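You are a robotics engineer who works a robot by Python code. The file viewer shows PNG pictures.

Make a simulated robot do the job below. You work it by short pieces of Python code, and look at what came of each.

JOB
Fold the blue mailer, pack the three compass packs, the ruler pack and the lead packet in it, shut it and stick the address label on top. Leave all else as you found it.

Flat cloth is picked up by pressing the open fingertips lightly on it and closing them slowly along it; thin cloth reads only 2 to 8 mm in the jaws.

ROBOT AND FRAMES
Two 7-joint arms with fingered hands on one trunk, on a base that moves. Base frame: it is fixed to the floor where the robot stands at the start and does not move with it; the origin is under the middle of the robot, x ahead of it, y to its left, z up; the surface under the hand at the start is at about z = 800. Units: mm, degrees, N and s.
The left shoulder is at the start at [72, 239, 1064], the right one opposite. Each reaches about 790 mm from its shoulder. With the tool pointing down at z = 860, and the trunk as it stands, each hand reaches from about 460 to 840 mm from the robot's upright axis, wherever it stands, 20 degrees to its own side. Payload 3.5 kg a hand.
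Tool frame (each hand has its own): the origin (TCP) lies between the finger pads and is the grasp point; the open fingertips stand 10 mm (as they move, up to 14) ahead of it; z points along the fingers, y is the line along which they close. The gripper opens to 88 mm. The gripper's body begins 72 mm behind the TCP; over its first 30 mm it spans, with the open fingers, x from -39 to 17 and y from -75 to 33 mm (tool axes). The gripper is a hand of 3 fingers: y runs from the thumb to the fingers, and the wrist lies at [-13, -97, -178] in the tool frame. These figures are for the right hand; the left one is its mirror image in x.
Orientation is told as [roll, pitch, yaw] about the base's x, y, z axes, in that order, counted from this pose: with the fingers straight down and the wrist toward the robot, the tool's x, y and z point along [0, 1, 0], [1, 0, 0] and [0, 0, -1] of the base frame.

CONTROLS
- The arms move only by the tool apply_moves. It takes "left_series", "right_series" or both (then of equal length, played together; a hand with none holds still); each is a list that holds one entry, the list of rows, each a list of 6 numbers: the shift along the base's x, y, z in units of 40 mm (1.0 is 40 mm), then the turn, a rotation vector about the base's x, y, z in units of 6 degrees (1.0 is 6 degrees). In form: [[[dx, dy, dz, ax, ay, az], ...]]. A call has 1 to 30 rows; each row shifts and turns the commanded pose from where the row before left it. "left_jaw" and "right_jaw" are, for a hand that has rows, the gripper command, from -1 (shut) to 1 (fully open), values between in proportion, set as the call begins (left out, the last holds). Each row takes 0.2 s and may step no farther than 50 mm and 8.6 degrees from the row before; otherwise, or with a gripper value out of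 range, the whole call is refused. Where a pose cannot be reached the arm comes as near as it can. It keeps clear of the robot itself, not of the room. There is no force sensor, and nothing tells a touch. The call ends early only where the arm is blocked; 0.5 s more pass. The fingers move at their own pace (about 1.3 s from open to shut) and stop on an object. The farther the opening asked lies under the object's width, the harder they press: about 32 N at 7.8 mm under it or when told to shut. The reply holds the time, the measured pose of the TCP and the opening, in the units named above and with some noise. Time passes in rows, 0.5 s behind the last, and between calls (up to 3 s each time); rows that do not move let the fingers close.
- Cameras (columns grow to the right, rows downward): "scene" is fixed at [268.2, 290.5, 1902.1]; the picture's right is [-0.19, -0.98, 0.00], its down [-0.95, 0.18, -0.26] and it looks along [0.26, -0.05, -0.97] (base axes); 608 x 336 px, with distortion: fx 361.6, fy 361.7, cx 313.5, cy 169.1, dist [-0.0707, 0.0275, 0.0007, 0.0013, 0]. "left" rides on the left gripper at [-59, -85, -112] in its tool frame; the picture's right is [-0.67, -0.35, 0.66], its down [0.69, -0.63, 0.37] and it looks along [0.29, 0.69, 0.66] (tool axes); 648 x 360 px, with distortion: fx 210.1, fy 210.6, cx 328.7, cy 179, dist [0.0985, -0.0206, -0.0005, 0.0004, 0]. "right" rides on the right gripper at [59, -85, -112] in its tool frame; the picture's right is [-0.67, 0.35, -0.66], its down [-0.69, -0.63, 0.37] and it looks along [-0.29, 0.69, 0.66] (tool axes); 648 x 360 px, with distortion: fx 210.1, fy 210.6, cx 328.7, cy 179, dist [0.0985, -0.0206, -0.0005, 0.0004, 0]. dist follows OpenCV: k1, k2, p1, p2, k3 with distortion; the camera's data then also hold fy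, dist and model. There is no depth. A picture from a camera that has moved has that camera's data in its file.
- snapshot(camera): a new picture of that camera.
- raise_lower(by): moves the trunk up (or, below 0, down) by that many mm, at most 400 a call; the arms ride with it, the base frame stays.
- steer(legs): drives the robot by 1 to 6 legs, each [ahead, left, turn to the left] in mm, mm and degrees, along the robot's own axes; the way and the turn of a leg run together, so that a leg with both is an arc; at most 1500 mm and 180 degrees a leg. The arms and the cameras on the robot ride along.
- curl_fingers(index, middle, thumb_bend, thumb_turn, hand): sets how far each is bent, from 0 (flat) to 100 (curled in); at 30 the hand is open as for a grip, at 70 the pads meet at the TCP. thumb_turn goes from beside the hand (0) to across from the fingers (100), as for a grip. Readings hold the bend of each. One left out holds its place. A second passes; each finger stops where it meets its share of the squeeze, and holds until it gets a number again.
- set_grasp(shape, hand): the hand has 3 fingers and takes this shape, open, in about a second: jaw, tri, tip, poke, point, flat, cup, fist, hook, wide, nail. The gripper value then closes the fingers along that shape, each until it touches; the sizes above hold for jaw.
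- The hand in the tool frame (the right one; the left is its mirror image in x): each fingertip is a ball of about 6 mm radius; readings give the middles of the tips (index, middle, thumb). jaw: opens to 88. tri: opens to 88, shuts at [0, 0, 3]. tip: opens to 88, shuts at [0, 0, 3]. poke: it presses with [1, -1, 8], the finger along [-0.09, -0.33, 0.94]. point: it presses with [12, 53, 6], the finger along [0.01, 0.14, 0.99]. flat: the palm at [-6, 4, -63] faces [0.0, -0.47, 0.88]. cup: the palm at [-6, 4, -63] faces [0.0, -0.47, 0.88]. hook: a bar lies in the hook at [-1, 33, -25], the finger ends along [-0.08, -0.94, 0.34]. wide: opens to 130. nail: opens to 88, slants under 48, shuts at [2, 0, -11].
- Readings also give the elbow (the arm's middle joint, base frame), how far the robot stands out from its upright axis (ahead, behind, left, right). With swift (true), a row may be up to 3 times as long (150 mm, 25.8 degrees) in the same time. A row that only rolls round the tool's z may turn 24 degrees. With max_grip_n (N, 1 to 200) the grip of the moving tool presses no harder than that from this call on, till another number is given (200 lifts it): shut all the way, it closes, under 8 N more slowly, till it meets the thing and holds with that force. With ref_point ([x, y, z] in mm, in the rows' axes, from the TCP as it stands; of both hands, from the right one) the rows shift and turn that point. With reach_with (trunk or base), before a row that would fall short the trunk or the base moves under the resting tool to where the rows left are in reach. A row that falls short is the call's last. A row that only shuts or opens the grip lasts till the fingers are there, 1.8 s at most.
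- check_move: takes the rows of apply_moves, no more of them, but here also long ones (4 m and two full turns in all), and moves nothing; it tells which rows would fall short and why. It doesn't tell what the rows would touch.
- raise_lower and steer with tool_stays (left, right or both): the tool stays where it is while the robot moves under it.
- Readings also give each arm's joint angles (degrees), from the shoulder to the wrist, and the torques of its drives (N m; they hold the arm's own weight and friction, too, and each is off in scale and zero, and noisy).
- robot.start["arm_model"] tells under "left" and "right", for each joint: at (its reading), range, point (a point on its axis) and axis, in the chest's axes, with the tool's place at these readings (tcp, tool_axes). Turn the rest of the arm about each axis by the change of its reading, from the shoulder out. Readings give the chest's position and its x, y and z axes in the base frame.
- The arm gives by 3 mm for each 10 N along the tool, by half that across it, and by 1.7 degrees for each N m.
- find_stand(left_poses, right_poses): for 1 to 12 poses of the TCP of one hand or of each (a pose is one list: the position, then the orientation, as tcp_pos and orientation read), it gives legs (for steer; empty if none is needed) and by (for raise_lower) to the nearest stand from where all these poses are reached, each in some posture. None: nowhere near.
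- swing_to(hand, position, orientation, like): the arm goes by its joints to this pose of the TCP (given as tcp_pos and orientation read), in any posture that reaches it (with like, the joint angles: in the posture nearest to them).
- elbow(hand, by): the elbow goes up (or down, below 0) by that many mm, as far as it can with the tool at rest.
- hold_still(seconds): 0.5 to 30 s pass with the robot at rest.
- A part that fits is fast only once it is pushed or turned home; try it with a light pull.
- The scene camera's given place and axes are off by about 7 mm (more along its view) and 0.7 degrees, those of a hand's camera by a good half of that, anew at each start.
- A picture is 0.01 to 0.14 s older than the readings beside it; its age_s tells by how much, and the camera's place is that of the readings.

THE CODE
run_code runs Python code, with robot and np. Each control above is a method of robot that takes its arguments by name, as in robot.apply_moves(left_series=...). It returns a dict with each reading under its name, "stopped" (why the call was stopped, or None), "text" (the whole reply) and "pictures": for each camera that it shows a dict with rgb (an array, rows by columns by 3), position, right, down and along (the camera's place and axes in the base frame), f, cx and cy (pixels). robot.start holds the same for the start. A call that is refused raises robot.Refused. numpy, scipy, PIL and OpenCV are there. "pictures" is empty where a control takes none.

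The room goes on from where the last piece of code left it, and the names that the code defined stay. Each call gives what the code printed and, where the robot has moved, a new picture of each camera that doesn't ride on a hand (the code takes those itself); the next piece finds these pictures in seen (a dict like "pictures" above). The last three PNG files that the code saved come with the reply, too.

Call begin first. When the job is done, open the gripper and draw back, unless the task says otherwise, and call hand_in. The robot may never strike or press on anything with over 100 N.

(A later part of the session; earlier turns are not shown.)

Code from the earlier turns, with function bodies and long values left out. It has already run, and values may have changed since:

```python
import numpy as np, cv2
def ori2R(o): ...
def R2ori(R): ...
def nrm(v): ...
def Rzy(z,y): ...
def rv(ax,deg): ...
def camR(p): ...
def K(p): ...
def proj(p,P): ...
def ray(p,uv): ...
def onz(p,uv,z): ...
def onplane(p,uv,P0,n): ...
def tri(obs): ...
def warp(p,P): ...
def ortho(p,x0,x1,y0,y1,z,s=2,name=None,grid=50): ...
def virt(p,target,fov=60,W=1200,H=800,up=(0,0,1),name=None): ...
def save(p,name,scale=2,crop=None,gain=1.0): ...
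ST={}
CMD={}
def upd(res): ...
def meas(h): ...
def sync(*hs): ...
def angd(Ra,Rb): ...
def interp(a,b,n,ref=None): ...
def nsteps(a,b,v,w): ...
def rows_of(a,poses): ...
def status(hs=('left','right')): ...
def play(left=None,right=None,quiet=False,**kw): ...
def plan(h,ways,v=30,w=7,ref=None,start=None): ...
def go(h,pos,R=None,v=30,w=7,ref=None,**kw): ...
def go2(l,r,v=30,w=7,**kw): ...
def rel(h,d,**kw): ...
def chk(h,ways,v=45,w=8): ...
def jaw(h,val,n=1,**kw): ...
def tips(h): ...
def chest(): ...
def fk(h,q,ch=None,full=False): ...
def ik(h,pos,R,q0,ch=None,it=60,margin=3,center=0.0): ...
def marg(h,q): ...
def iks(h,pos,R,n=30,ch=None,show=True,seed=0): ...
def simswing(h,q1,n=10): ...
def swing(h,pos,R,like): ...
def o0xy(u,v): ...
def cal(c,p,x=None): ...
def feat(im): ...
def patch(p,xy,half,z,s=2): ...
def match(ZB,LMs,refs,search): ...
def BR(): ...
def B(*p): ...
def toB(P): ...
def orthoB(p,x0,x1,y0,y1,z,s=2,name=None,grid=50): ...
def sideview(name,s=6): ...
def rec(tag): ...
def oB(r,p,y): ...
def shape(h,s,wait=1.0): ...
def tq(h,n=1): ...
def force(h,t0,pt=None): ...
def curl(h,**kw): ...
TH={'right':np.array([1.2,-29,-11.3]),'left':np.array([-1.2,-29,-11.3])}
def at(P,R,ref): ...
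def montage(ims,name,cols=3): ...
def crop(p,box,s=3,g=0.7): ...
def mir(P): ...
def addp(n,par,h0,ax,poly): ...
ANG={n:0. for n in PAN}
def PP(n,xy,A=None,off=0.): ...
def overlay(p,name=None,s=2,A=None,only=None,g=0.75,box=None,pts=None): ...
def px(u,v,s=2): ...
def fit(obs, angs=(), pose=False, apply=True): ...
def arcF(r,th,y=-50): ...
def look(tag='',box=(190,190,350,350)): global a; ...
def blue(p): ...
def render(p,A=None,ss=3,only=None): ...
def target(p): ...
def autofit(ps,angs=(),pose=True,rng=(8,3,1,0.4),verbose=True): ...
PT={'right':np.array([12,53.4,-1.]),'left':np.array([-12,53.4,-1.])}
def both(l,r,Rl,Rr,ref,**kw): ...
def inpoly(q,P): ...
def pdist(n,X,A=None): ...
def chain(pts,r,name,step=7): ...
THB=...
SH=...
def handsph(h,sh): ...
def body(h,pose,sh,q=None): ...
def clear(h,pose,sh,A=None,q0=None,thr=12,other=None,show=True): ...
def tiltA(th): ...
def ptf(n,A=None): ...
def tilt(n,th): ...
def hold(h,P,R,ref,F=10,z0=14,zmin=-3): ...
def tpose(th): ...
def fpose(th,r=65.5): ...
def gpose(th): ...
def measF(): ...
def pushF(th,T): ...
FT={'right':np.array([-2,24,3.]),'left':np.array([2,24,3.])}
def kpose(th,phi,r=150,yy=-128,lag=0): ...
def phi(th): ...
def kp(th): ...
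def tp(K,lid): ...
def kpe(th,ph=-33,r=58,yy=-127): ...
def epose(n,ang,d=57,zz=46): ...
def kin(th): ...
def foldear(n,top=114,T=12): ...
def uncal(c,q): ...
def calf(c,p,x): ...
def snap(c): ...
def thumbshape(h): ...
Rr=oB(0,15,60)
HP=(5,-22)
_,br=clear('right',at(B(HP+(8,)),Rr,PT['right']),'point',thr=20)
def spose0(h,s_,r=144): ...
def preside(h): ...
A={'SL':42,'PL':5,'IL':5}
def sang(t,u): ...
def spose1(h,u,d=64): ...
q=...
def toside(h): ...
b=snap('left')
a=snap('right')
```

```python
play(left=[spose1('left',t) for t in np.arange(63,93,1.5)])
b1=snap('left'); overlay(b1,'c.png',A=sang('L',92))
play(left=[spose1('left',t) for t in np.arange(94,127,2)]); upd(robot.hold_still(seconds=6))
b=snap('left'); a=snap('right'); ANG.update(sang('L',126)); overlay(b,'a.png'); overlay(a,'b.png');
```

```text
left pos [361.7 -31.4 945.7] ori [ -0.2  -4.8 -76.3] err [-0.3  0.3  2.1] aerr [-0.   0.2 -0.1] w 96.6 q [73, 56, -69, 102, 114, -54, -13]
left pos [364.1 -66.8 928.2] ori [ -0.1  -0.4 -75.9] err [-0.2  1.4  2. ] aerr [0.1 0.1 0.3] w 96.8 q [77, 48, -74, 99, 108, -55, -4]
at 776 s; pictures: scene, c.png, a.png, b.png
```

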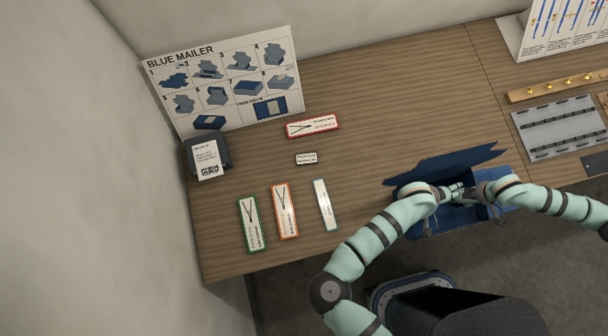

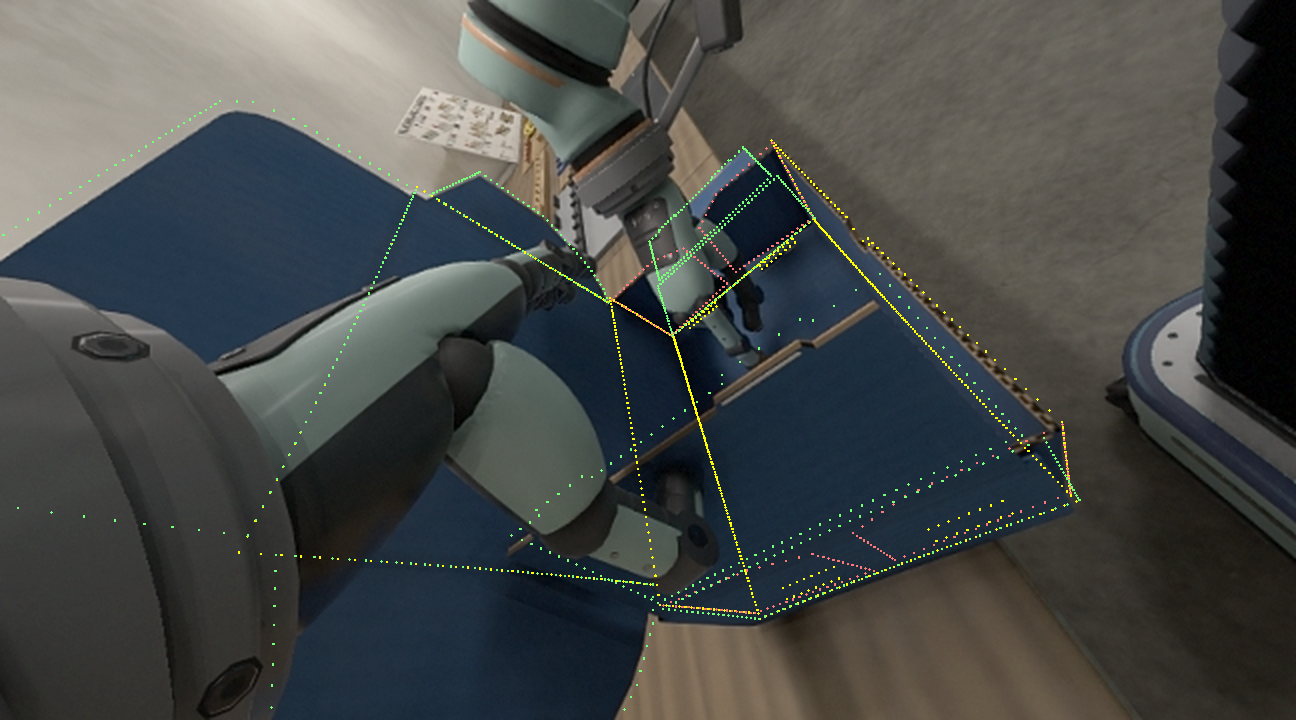

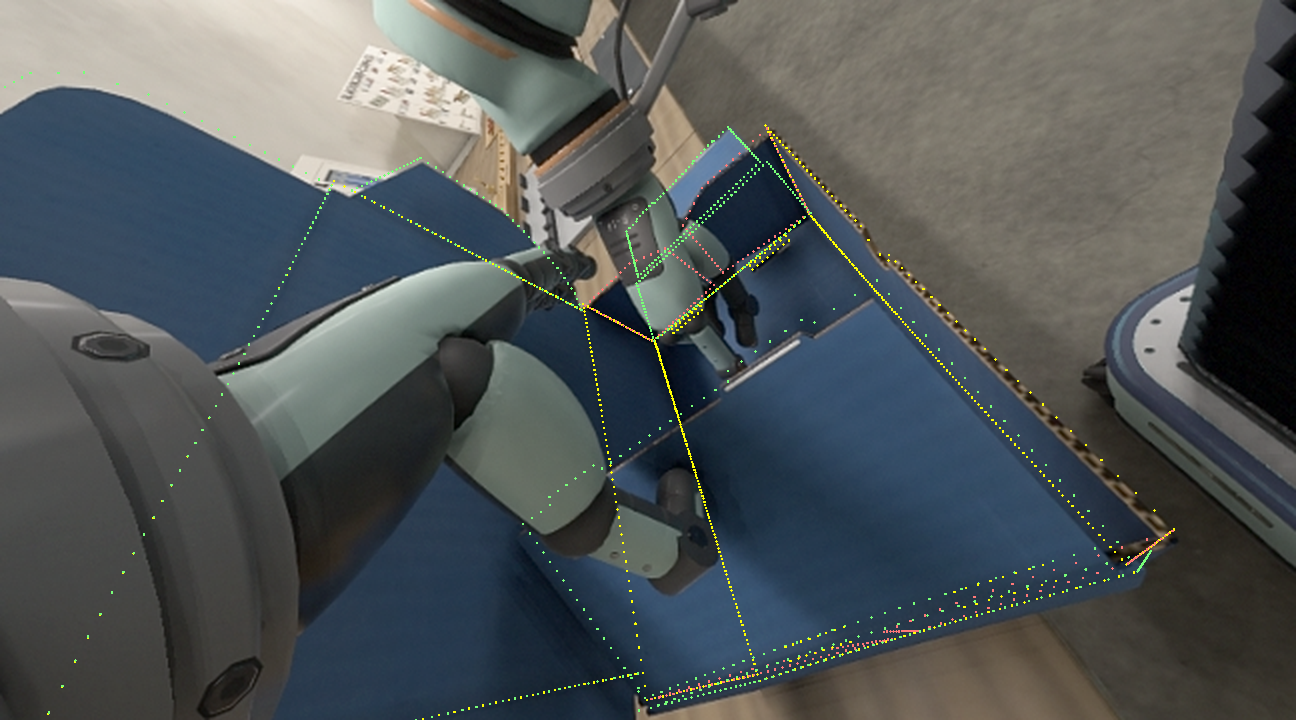

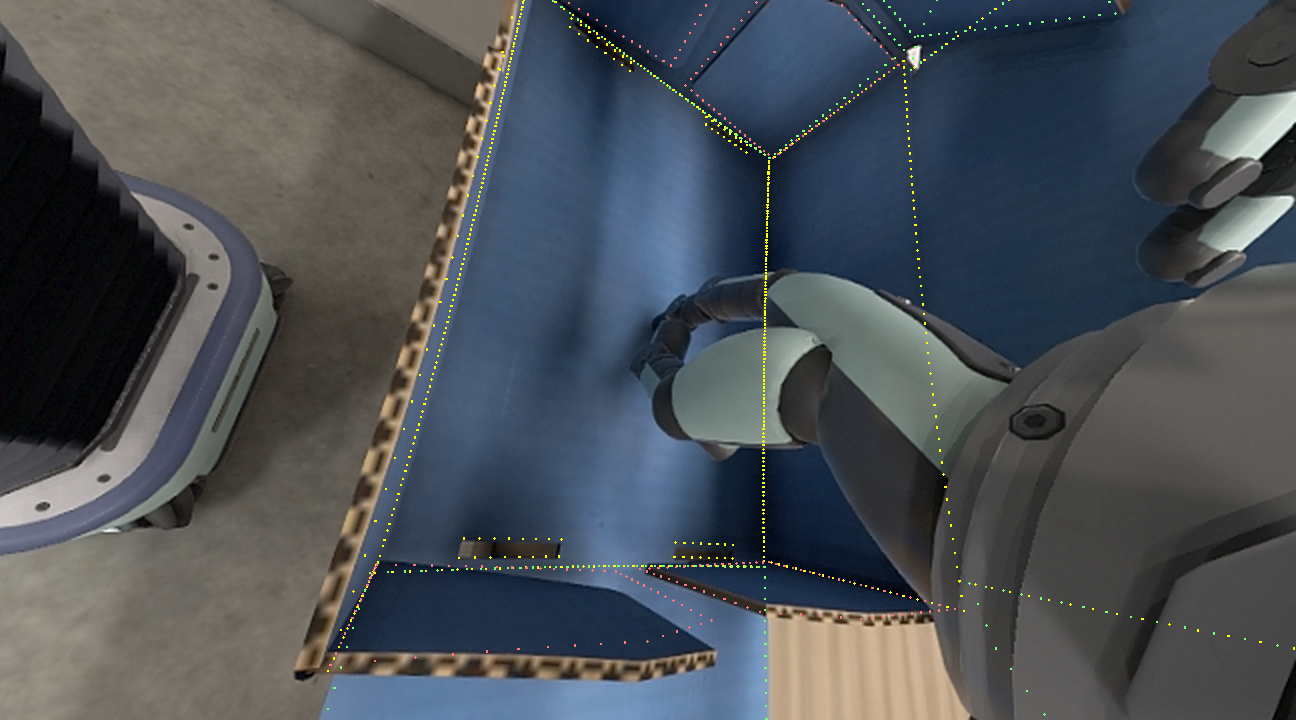

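```python
play(left=[spose1('left',t) for t in np.arange(122,58,-4)],quiet=True)
go('left',CMD['left'][0]+BR()@[0,70,60],quiet=True)
def rollshape(h):
    shape(h,'jaw',1.5); jaw(h,-0.15,n=5,quiet=True); curl(h,thumb_bend=22); upd(robot.hold_still(seconds=1)); print(ST[h+'_bend'],ST[h+'_fingertips'])
rollshape('left')
b=snap('left'); ANG.update(SL=70,PL=14,IL=14); overlay(b,'a.png')
THB['wide']=[(3,-44,-44),(1,-54,-15),(0,-58,0)]; SH['roll']=('j35','j35','wide')
def rang(t,rho,s_=90): return {'S'+t:s_,'P'+t:rho/2,'I'+t:rho/2}
def spose2(h,rho,s_=90,dy=0):
    t=h[0].upper(); sg=1 if t=='L' else -1; d=np.interp(rho,[90,170],[57,47])
    return at(B(PP('I'+t,(0,sg*(206.5+d)),rang(t,rho,s_),-7)+[0,sg*dy,0]),oB(0,np.interp(rho,[10,90,180],[-25,0,0]),-86*sg),FT[h])
q=None
for rho,s_ in((10,66),(45,90),(90,90),(135,90),(180,90)): print(rho,end=' '); q,_=clear('left',spose2('left',rho,s_),'roll',rang('L',rho,s_),other=br,q0=q,thr=15)
```

```text
left jaw [31.0, 30.0, 34.0, 97.0] [[-5.4, 49.0, 2.4], [9.3, 51.0, 2.9], [0.5, -49.7, 0.5]] 85.0
left [53.0, 53.0, 29.0, 100.0] [[-4.8, 24.5, 2.7], [9.5, 24.8, 3.4], [5.5, -54.7, -1.0]]
[53.0, 53.0, 28.0, 100.0] [[-4.8, 24.5, 2.7], [9.5, 24.8, 3.4], [5.5, -54.7, -1.0]]
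10 l ik 0 marg 20 [40, 60, -36, 93, 144, -70, -53] {'index-IL': -5, 'middle-IL': -7}
45 l ik 0 marg 44 [53, 52, -47, 100, 120, -64, -29] {'index-IL': -1, 'middle-IL': -1}
90 l ik 0 marg 47 [61, 47, -57, 97, 109, -69, -14] {'index-IL': -1, 'middle-IL': -1}
135 l ik 0 marg 50 [56, 45, -56, 94, 106, -68, -20] {'index-IL': -1, 'middle-IL': -1}
180 l ik 0 marg 51 [51, 47, -53, 93, 108, -69, -26] {'index-eFL': 7, 'middle-eFL': 13, 'index-eKL': 12, 'middle-eKL': 6, 'index-SL': 7, 'palm-SL': 15, 'middle-SL': 6, 'index-PL': 5, 'palm-PL': 13, 'middle-PL': 6, 'index-IL': 0, 'palm-IL': 13, 'middle-IL': -1}
at 787 s; pictures: scene, a.png
```

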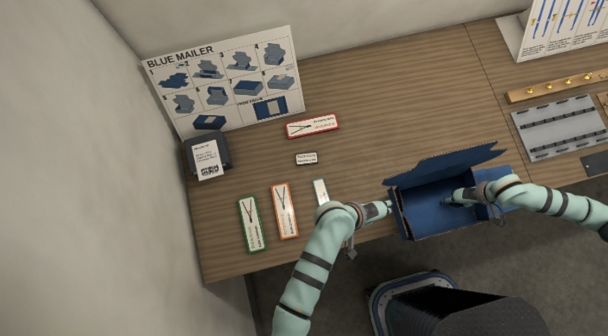

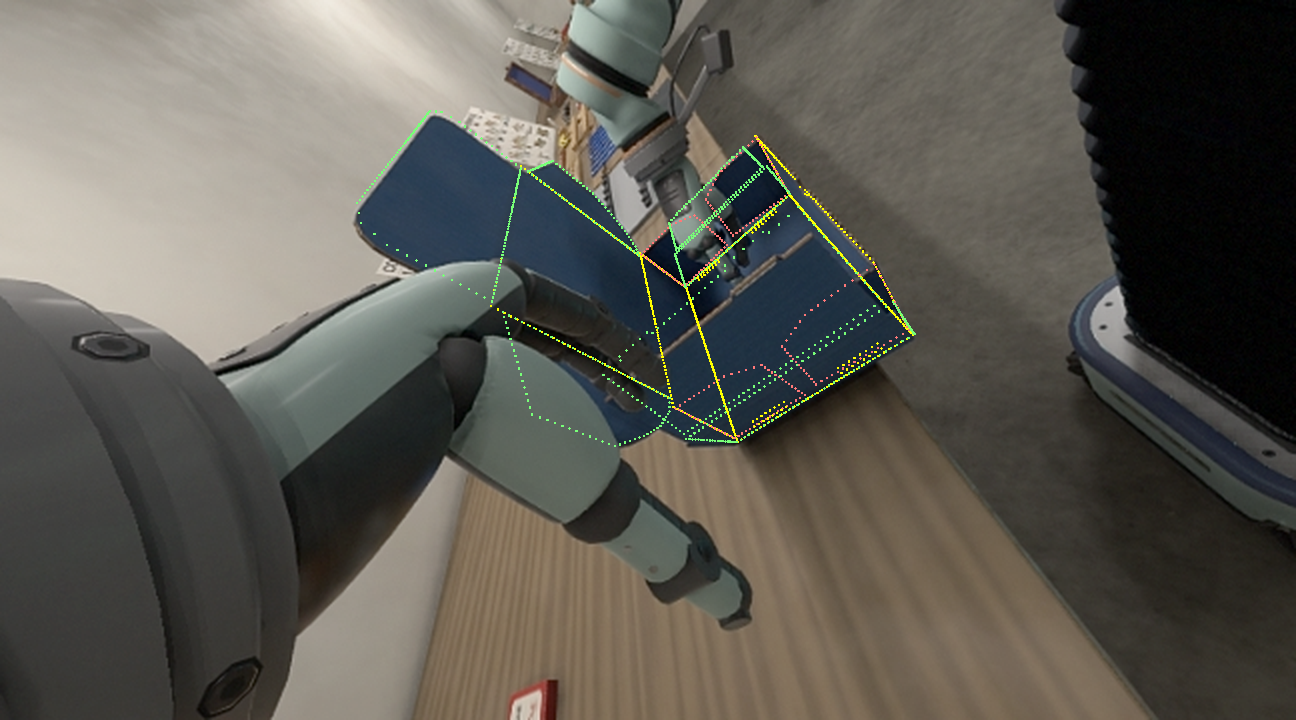

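```python
def roll1(h):
    p=spose2(h,5,58); go(h,*p,v=20,quiet=True)
    P=[spose2(h,np.interp(s_,[58,90],[5,25]),s_) for s_ in np.arange(60,91,2.)]+[spose2(h,r_) for r_ in np.arange(28,91,3.)]
    play(**{h:P}); i1=snap(h)
    play(**{h:[spose2(h,r_) for r_ in np.arange(92,121,2.)]}); return i1,snap(h)
b1,b=roll1('left'); a=snap('right')
overlay(b1,'c.png',A=rang('L',90)); overlay(b,'a.png',A=rang('L',120)); overlay(a,'b.png',A=rang('L',120));
```

```text
left pos [351.7 -33.5 900.5] ori [ -0.2  -0.7 -82.3] err [-0.4  0.8  2.4] aerr [-0.1  0.2 -0.1] w 63.6 q [69, 51, -68, 99, 113, -60, -17]
left pos [352.2 -27.6 869.5] ori [ -0.4   0.  -82.4] err [0.5 0.8 2.2] aerr [-0.1  0.4 -0.2] w 64.7 q [66, 49, -69, 96, 110, -58, -20]
at 800 s; pictures: scene, c.png, a.png, b.png
```

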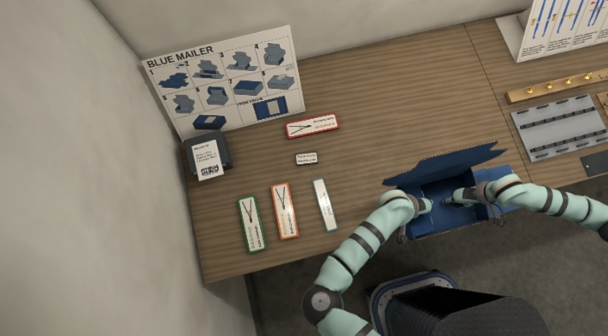

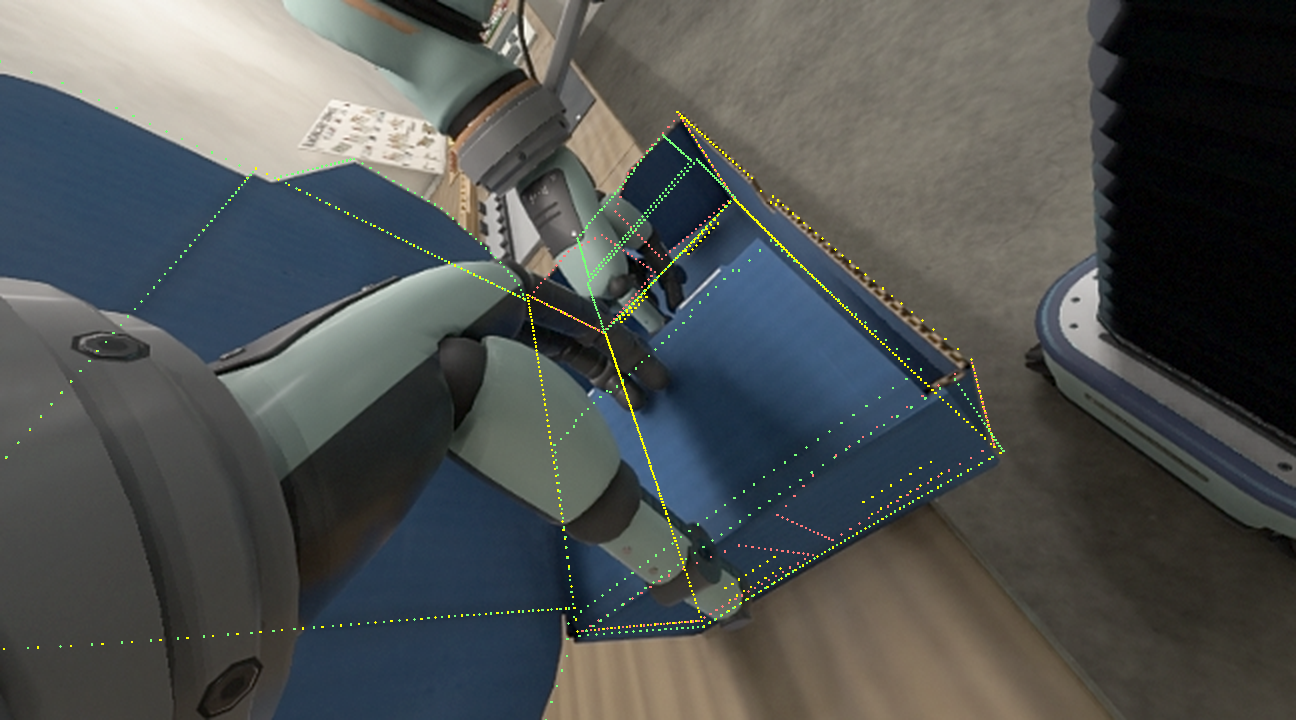

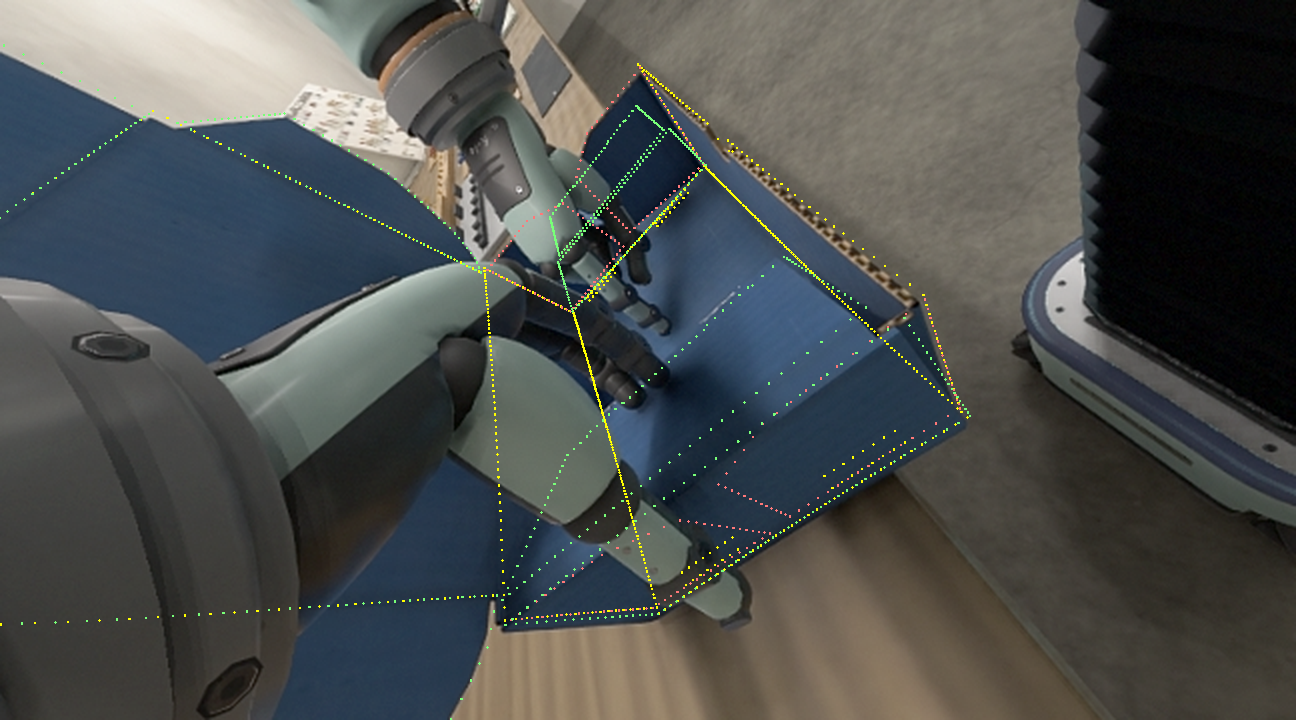

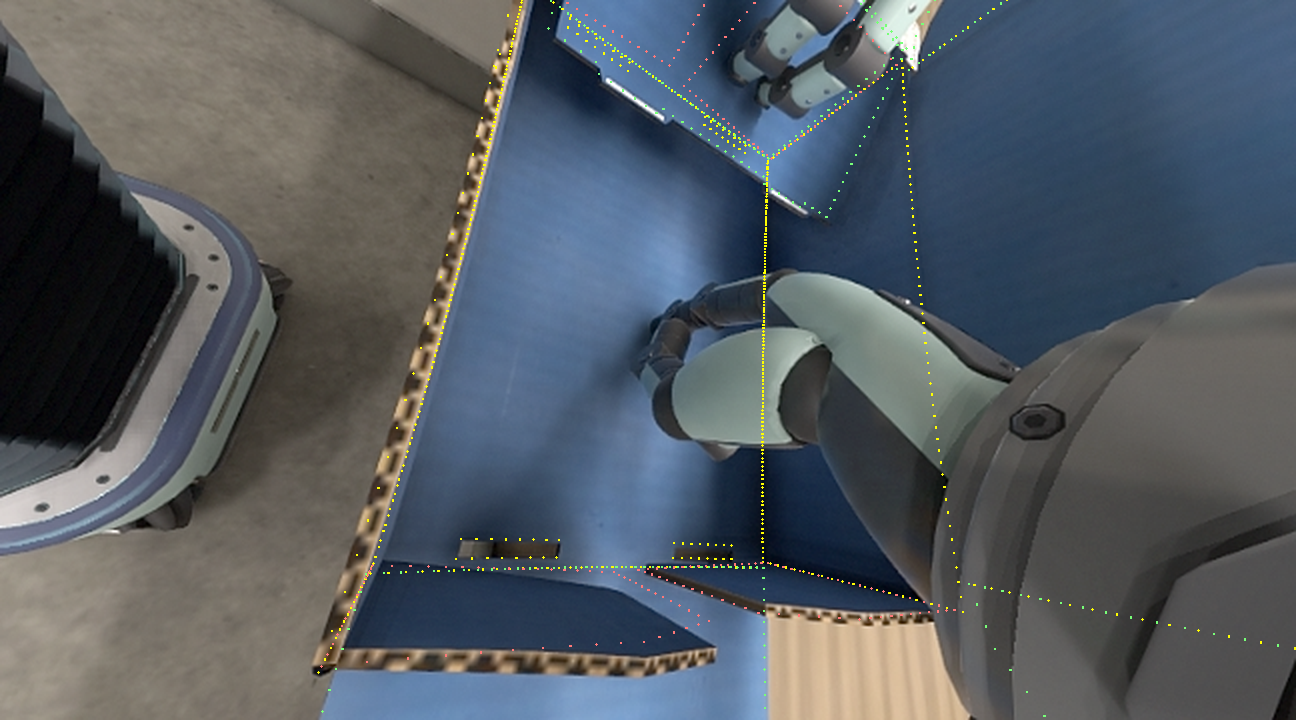

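```python
t0=tq('left'); ims=[]; cur=120
for tgt in(145,160,170,177):
    play(left=[spose2('left',r_) for r_ in np.arange(cur+1,tgt+.1,1.5)],quiet=True); cur=tgt
    print(tgt,force('left',t0),toB(tips('left')[:2]).mean(0),ST['left_bend']); a=snap('right'); ims.append(crop(a,(250,0,490,130),3))
montage(ims,'a.png',2); b=snap('left'); overlay(b,'b.png',A=rang('L',177));
```

```text
145 [ 0.3 -1.5 -1.4] [-0.1 76.  48.1] [53.0, 51.0, 26.0, 100.0]
160 [-0.3 -2.3 -2.3] [-0.3 88.1 40.1] [52.0, 51.0, 26.0, 100.0]
170 [ 0.3 -5.  -0.5] [-1.8 93.9 37.6] [51.0, 50.0, 26.0, 100.0]
177 [ 0.2 -7.7  0.4] [ 1.4 95.  37.5] [48.0, 47.0, 26.0, 100.0]
at 809 s; pictures: scene, a.png, b.png
```

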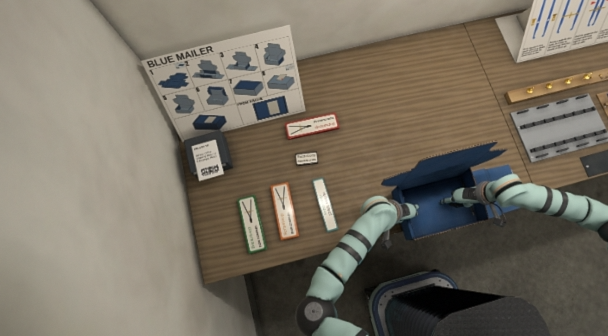

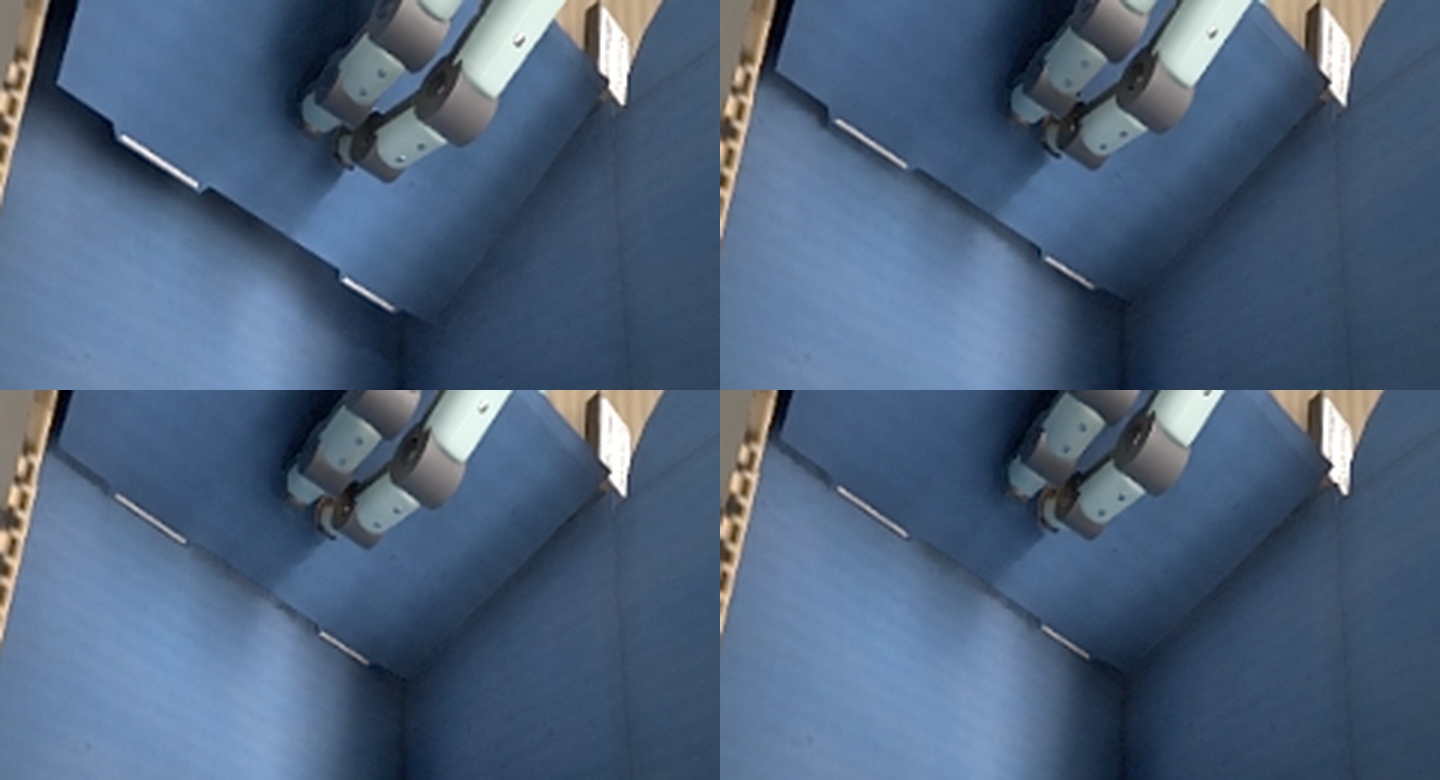

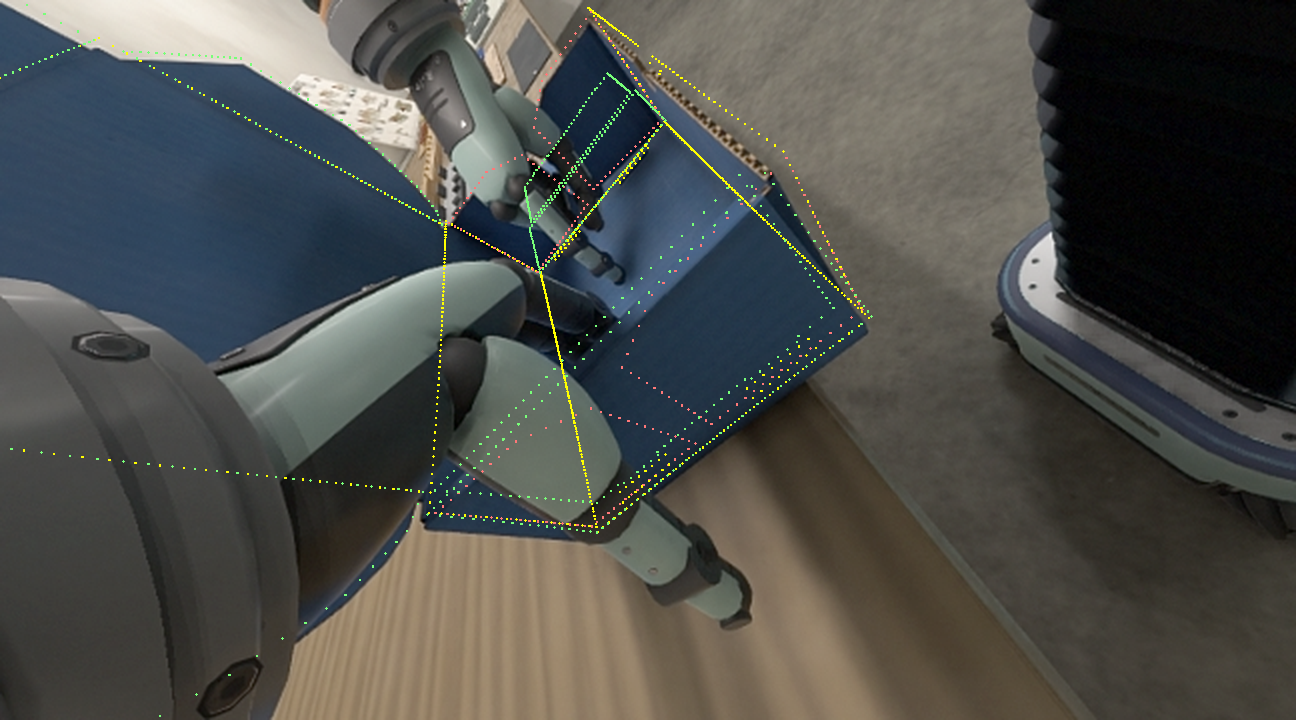

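```python
print(toB(CMD['left'][0]))
Rp=oB(0,0,-88)
go('left',B(0,112,31),Rp,v=4)
ims=[]
def pinchstep(h,val,y,N=20,n=4):
    sg=1 if h=='left' else -1; o='right' if h=='left' else 'left'
    play(**{h:interp(CMD[h],(B(0,sg*y,31),CMD[h][1]),n),h+'_jaw':val},max_grip_n=N,quiet=True)
    print(val,y,ST[h+'_grip_width'],toB(tips(h)).round(1).tolist(),force(h,t0)); a=snap(o); ims.append(crop(a,(250,0,490,130) if o=='right' else (165,0,405,130),3)); return a
a=pinchstep('left',-0.5,112); a=pinchstep('left',-0.75,113); a=pinchstep('left',-1,114.5); upd(robot.hold_still(seconds=3)); a=pinchstep('left',-1,115)
montage(ims,'a.png',2)
```

```text
[ -3.7 126.4  38. ]
left pos [354.   -1.4 832.5] ori [ -0.1   0.3 -84. ] err [0.3 2.  1.5] aerr [0.3 0.1 0.2] w 65.8 q [61, 49, -68, 92, 112, -58, -29]
-0.5 112 24.5 [[-3.8, 94.1, 30.0], [10.4, 94.6, 30.2], [0.2, 128.0, 31.4]] [-0.4 -3.  -1.6]
-0.75 113 19.7 [[-6.1, 98.0, 29.1], [10.1, 98.3, 29.0], [-1.7, 125.6, 31.2]] [ 0.6 -3.1 -2.4]
-1 114.5 19.2 [[-5.8, 99.5, 29.4], [10.3, 99.0, 29.2], [-2.6, 125.0, 31.2]] [ 0.6 -3.5 -2.6]
-1 115 12.2 [[-4.6, 107.4, 29.7], [8.3, 107.0, 29.0], [-1.7, 123.5, 30.7]] [-0.4  0.8 -4.5]
at 820 s; pictures: scene, a.png
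```

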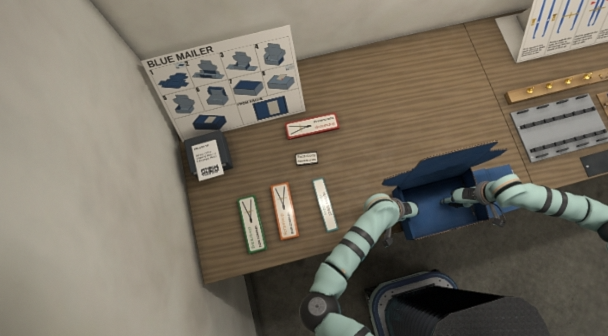

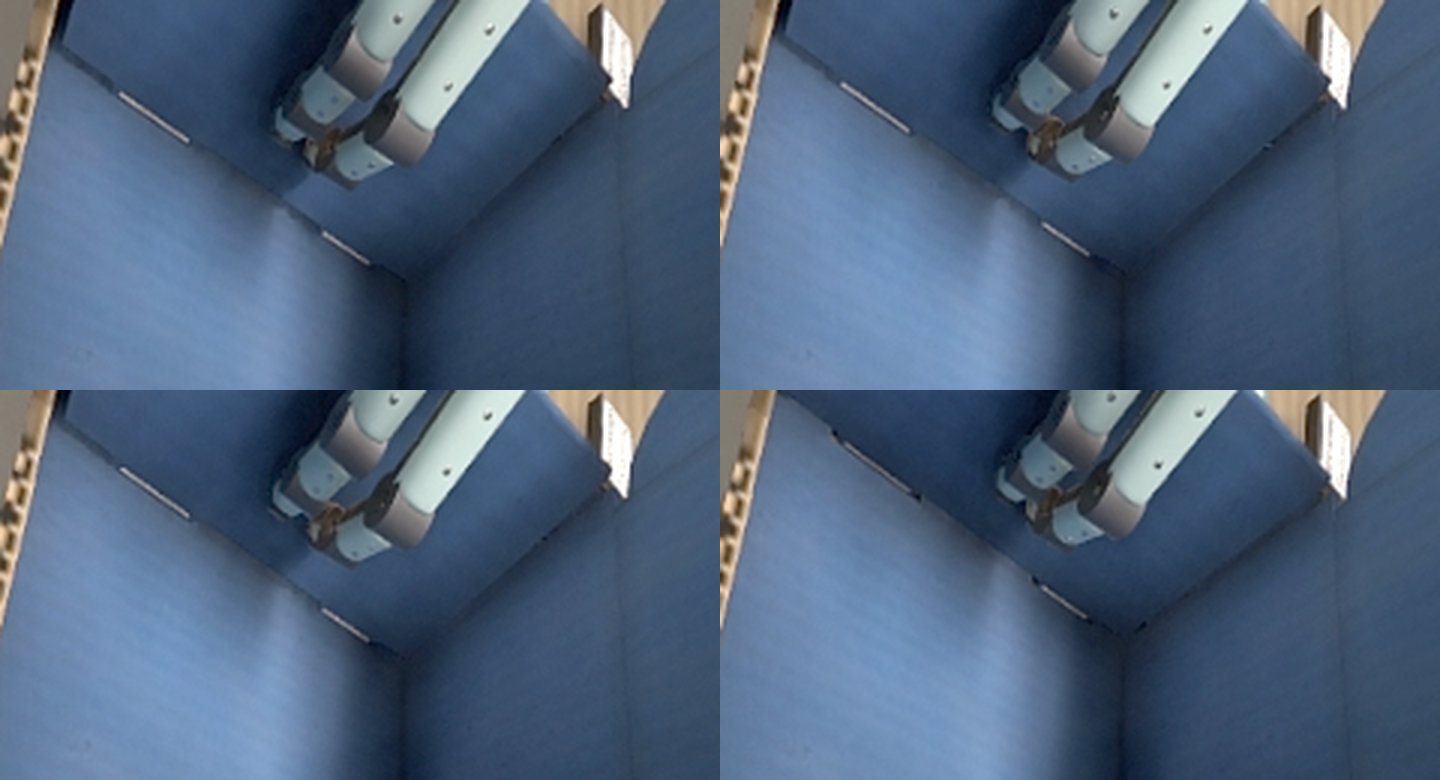

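```python
ims=[]; upd(robot.hold_still(seconds=15)); a=pinchstep('left',-1,115.5)
a=pinchstep('left',0,115.5,n=5); 
rel('left',[0,0,90],v=20,quiet=True); upd(robot.hold_still(seconds=3))
a=snap('right'); ims.append(crop(a,(250,0,490,130),3)); montage(ims,'a.png',2)
ANG.update(rang('L',180)); ANG['F']=88
b=snap('left'); overlay(b,'b.png');
```

```text
-1 115.5 9.7 [[-4.2, 107.6, 28.6], [8.7, 107.0, 29.2], [-1.3, 123.6, 29.9]] [-1.6 -2.  -2.6]
0 115.5 42.4 [[-4.4, 90.6, 28.7], [10.2, 91.4, 28.6], [-0.0, 145.0, 30.3]] [-0.2  0.8 -2.1]
at 843 s; pictures: scene, a.png, b.png
```

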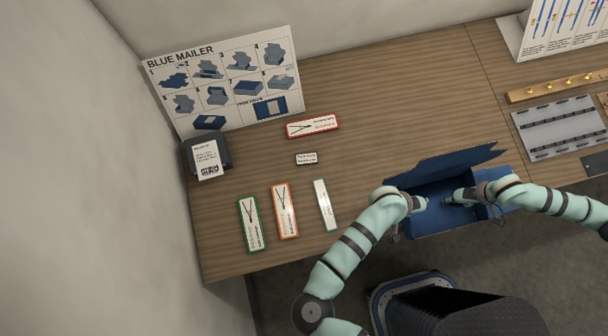

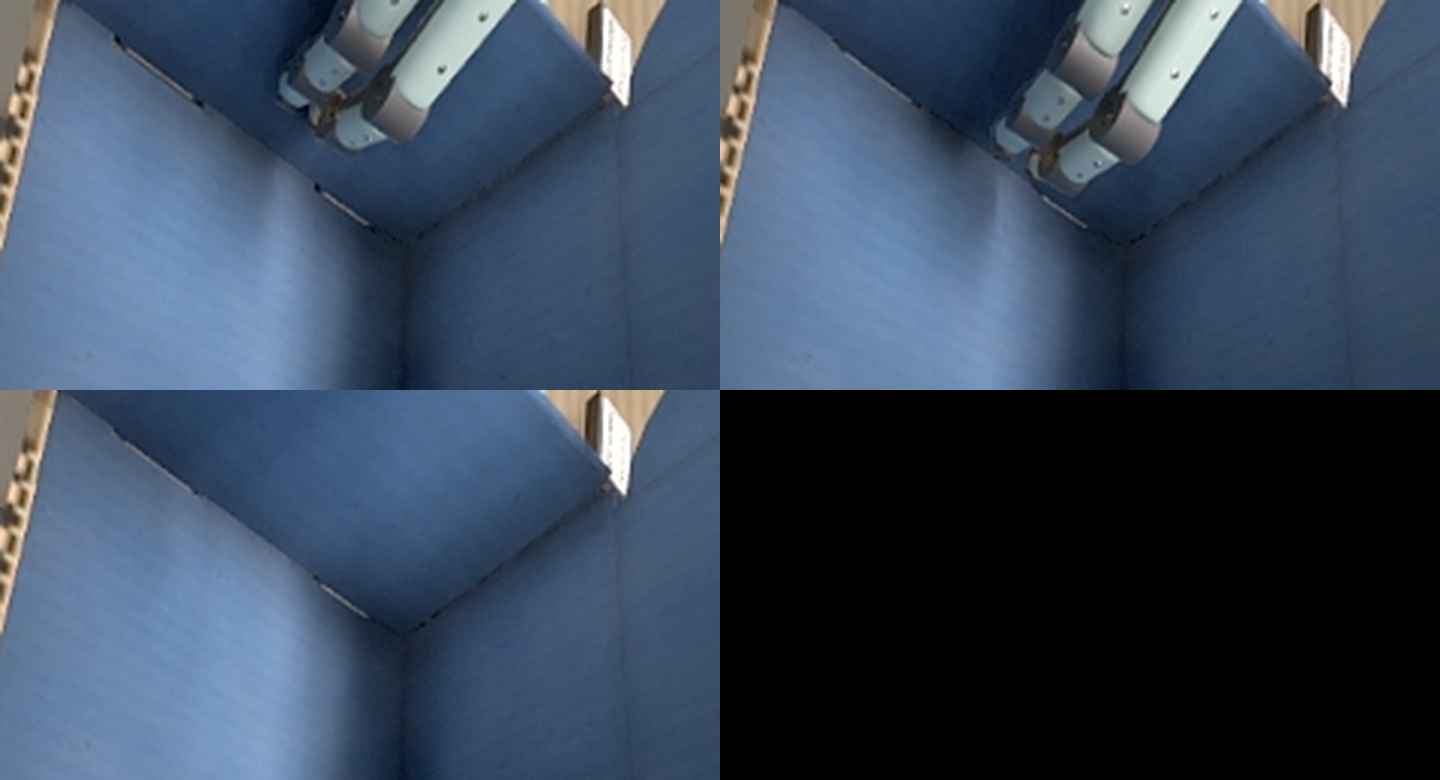

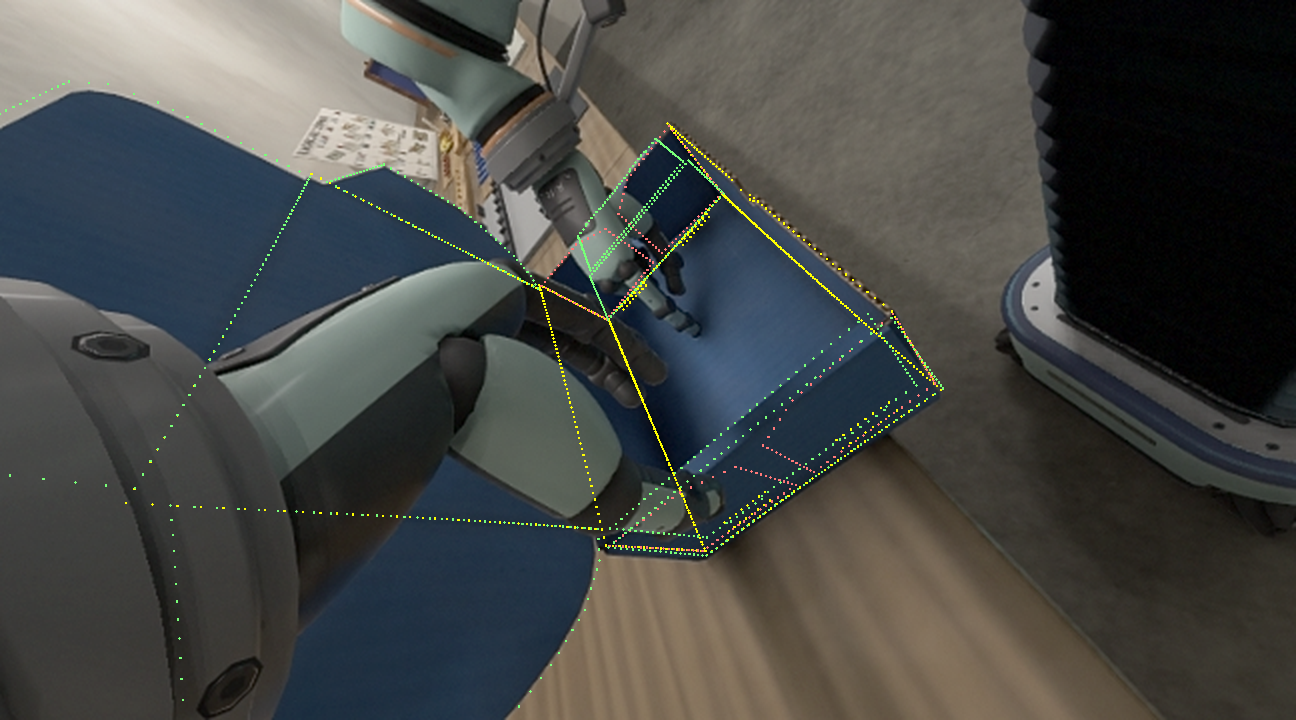

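```python
rel('right',[0,0,30],v=10,quiet=True); go('right',CMD['right'][0]+BR()@[0,-30,110],quiet=True)
go('right',B(0,-230,190),oB(0,15,70),quiet=True)
play(left=[CMD['left']],max_grip_n=200,quiet=True)
shape('left','point',1.5)
a=snap('right'); b=snap('left'); s=snap('scene'); ANG['eFR']=83; autofit([a,b,s],['F','K','lid'],pose=True,rng=(1,.4)); overlay(a,'a.png')
Rl=oB(0,15,-60); HP=(5,22)
_,bl=clear('left',at(B(HP+(8,)),Rl,PT['left']),'point',thr=20)
go('left',*at(B(HP+(135,)),Rl,PT['left']),quiet=True); go('left',*at(B(HP+(30,)),Rl,PT['left']),v=20,quiet=True)
hold('left',HP+(0,),Rl,PT['left'],F=13)
b=snap('left'); overlay(b,'b.png');
```

```text
left point [29.0, 100.0, 99.0, 87.0] [[-12.5, 52.7, -0.6], [7.7, -6.4, -47.7], [-14.9, 25.9, -22.7]] 80.6
box [ 362.4 -113.9  800. ] 2.86 d [1.2 1.2 0. ] -0.96 {'F': 87.4, 'K': 86.2, 'lid': 1.4} cost 2914->2167
l ik 0 marg 48 [72, 42, -80, 96, 86, -62, 28] {'index-base': -2, 'index-table': 0}
hold left 2.0 [-2.   2.9 13.6] [ 4.  23.7  8.7] [30.0, 100.0, 99.0, 87.0]
at 857 s; pictures: scene, a.png, b.png
```

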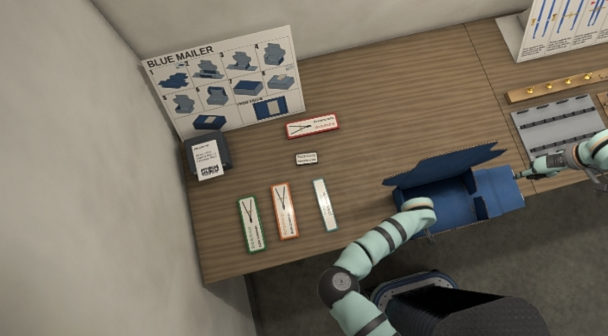

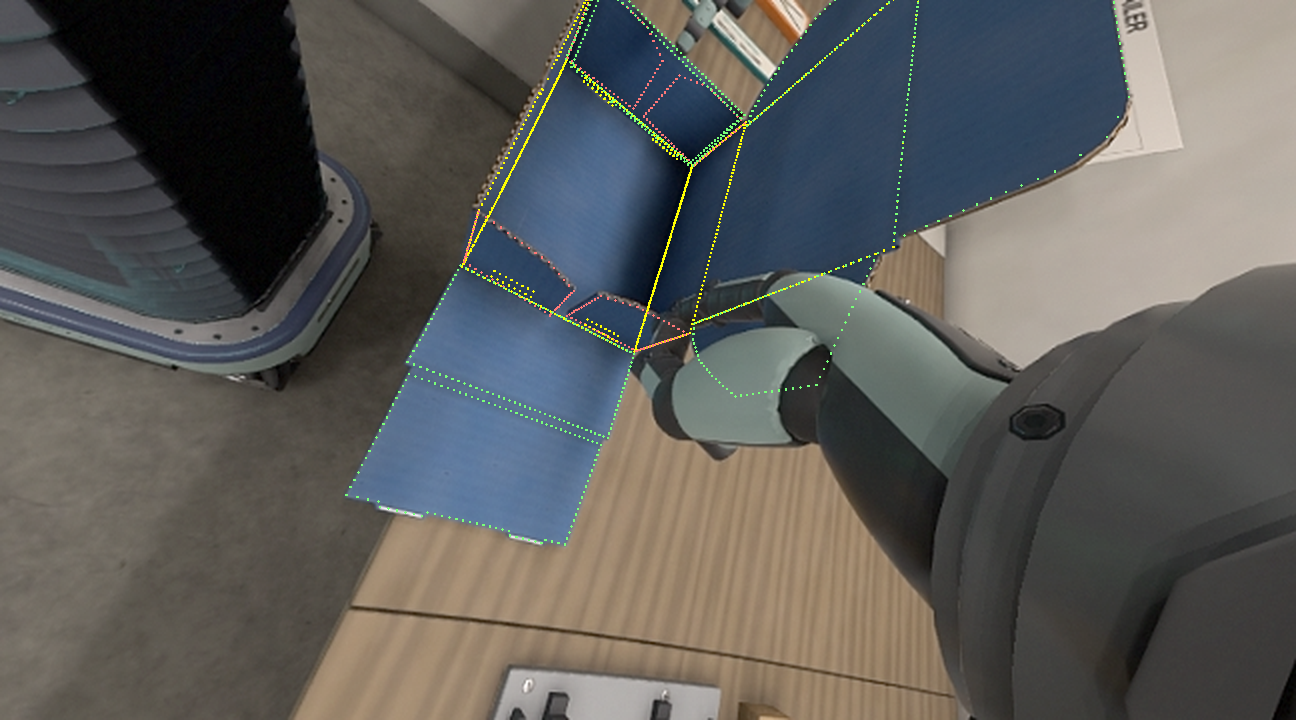

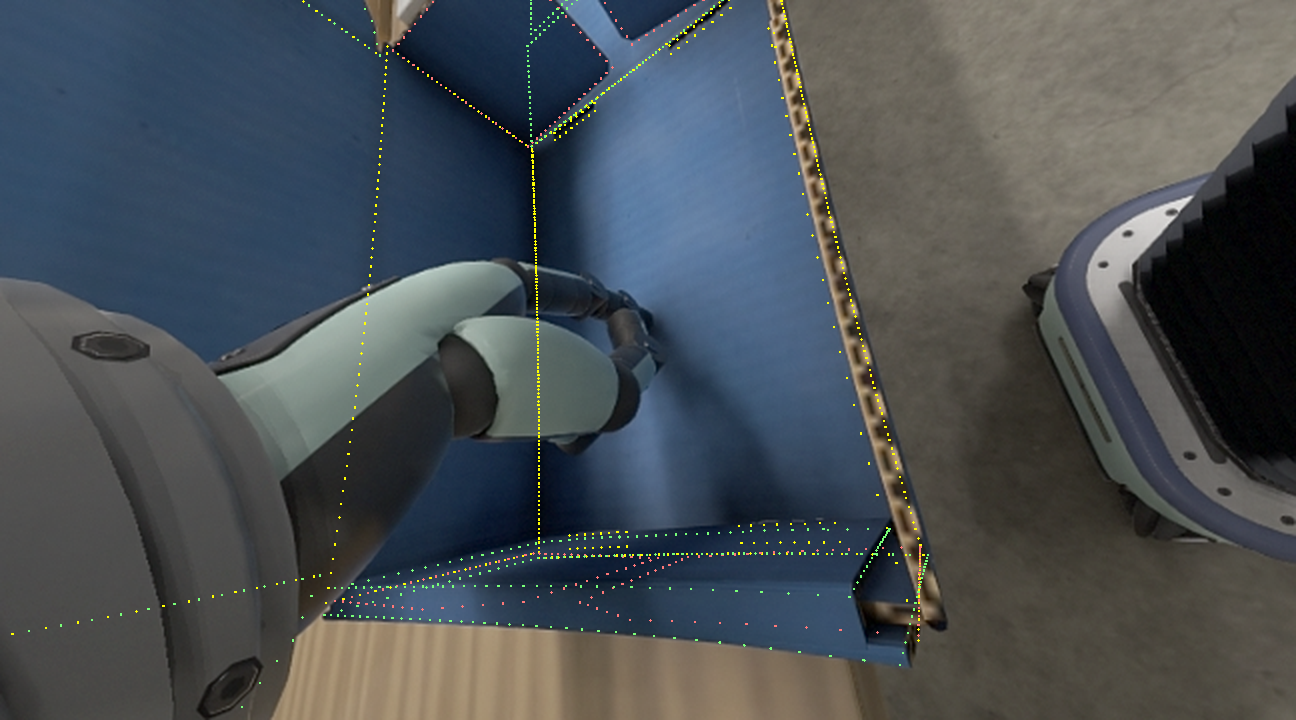

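```python
ANG['F']=86
p=epose('eFR',70); go('right',p[0]+BR()@[0,-40,50],p[1],quiet=True); go('right',*p,v=15,quiet=True)
play(right=[epose('eFR',t) for t in np.arange(73,117,3.)],quiet=True); upd(robot.hold_still(seconds=10))
play(right=[epose('eFR',t) for t in np.arange(110,66,-6.)],quiet=True)
b=snap('left'); ANG['eFR']=88; overlay(b,'c.png')
go('right',CMD['right'][0]+BR()@[0,-60,70],quiet=True)
go('right',*at(B(-100,-290,130),oB(0,5,30),TH['right']))
thumbshape('right')
a0,a=preside('right')
A={'SR':42,'PR':5,'IR':5}; overlay(a,'a.png',A=A); overlay(snap('left'),'b.png',A=A);
```

```text
right pos [ 300.7 -393.2  917.3] ori [ 0.  5. 33.] err [-0.4  1.2  1.1] aerr [-0.  -0.   0.1] w 80.8 q [18, 82, -22, 130, 83, -66, 41]
right nail [31.0, 93.0, 34.0, 98.0] [[0.5, 49.3, 1.6], [-7.9, -3.1, -39.2], [0.2, -49.8, 1.0]] 77.9
right [14.0, 53.0, 38.0, 100.0] [[9.4, 68.7, -12.9], [-7.5, 28.5, -5.0], [0.6, -29.5, -11.1]]
[0.0, 0.0, 38.0, 100.0] [[10.0, 81.1, -20.5], [-9.1, 89.0, -16.1], [0.6, -29.5, -11.1]]
right pos [ 341.7 -365.8  783. ] ori [-0.1 -9.6 25. ] err [-1.1  1.7  0.3] aerr [-0.3  0.3  0.1] w 97.6 q [7, 55, -27, 115, 41, -48, 39]
right pos [ 341.  -328.   893.7] ori [-0.1 -9.7 25. ] err [ 0.2  0.8 -0.3] aerr [-0.2  0.2  0.1] w 98.0 q [17, 60, -24, 131, 54, -70, 55]
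at 904 s; pictures: scene, c.png, a.png, b.png
```

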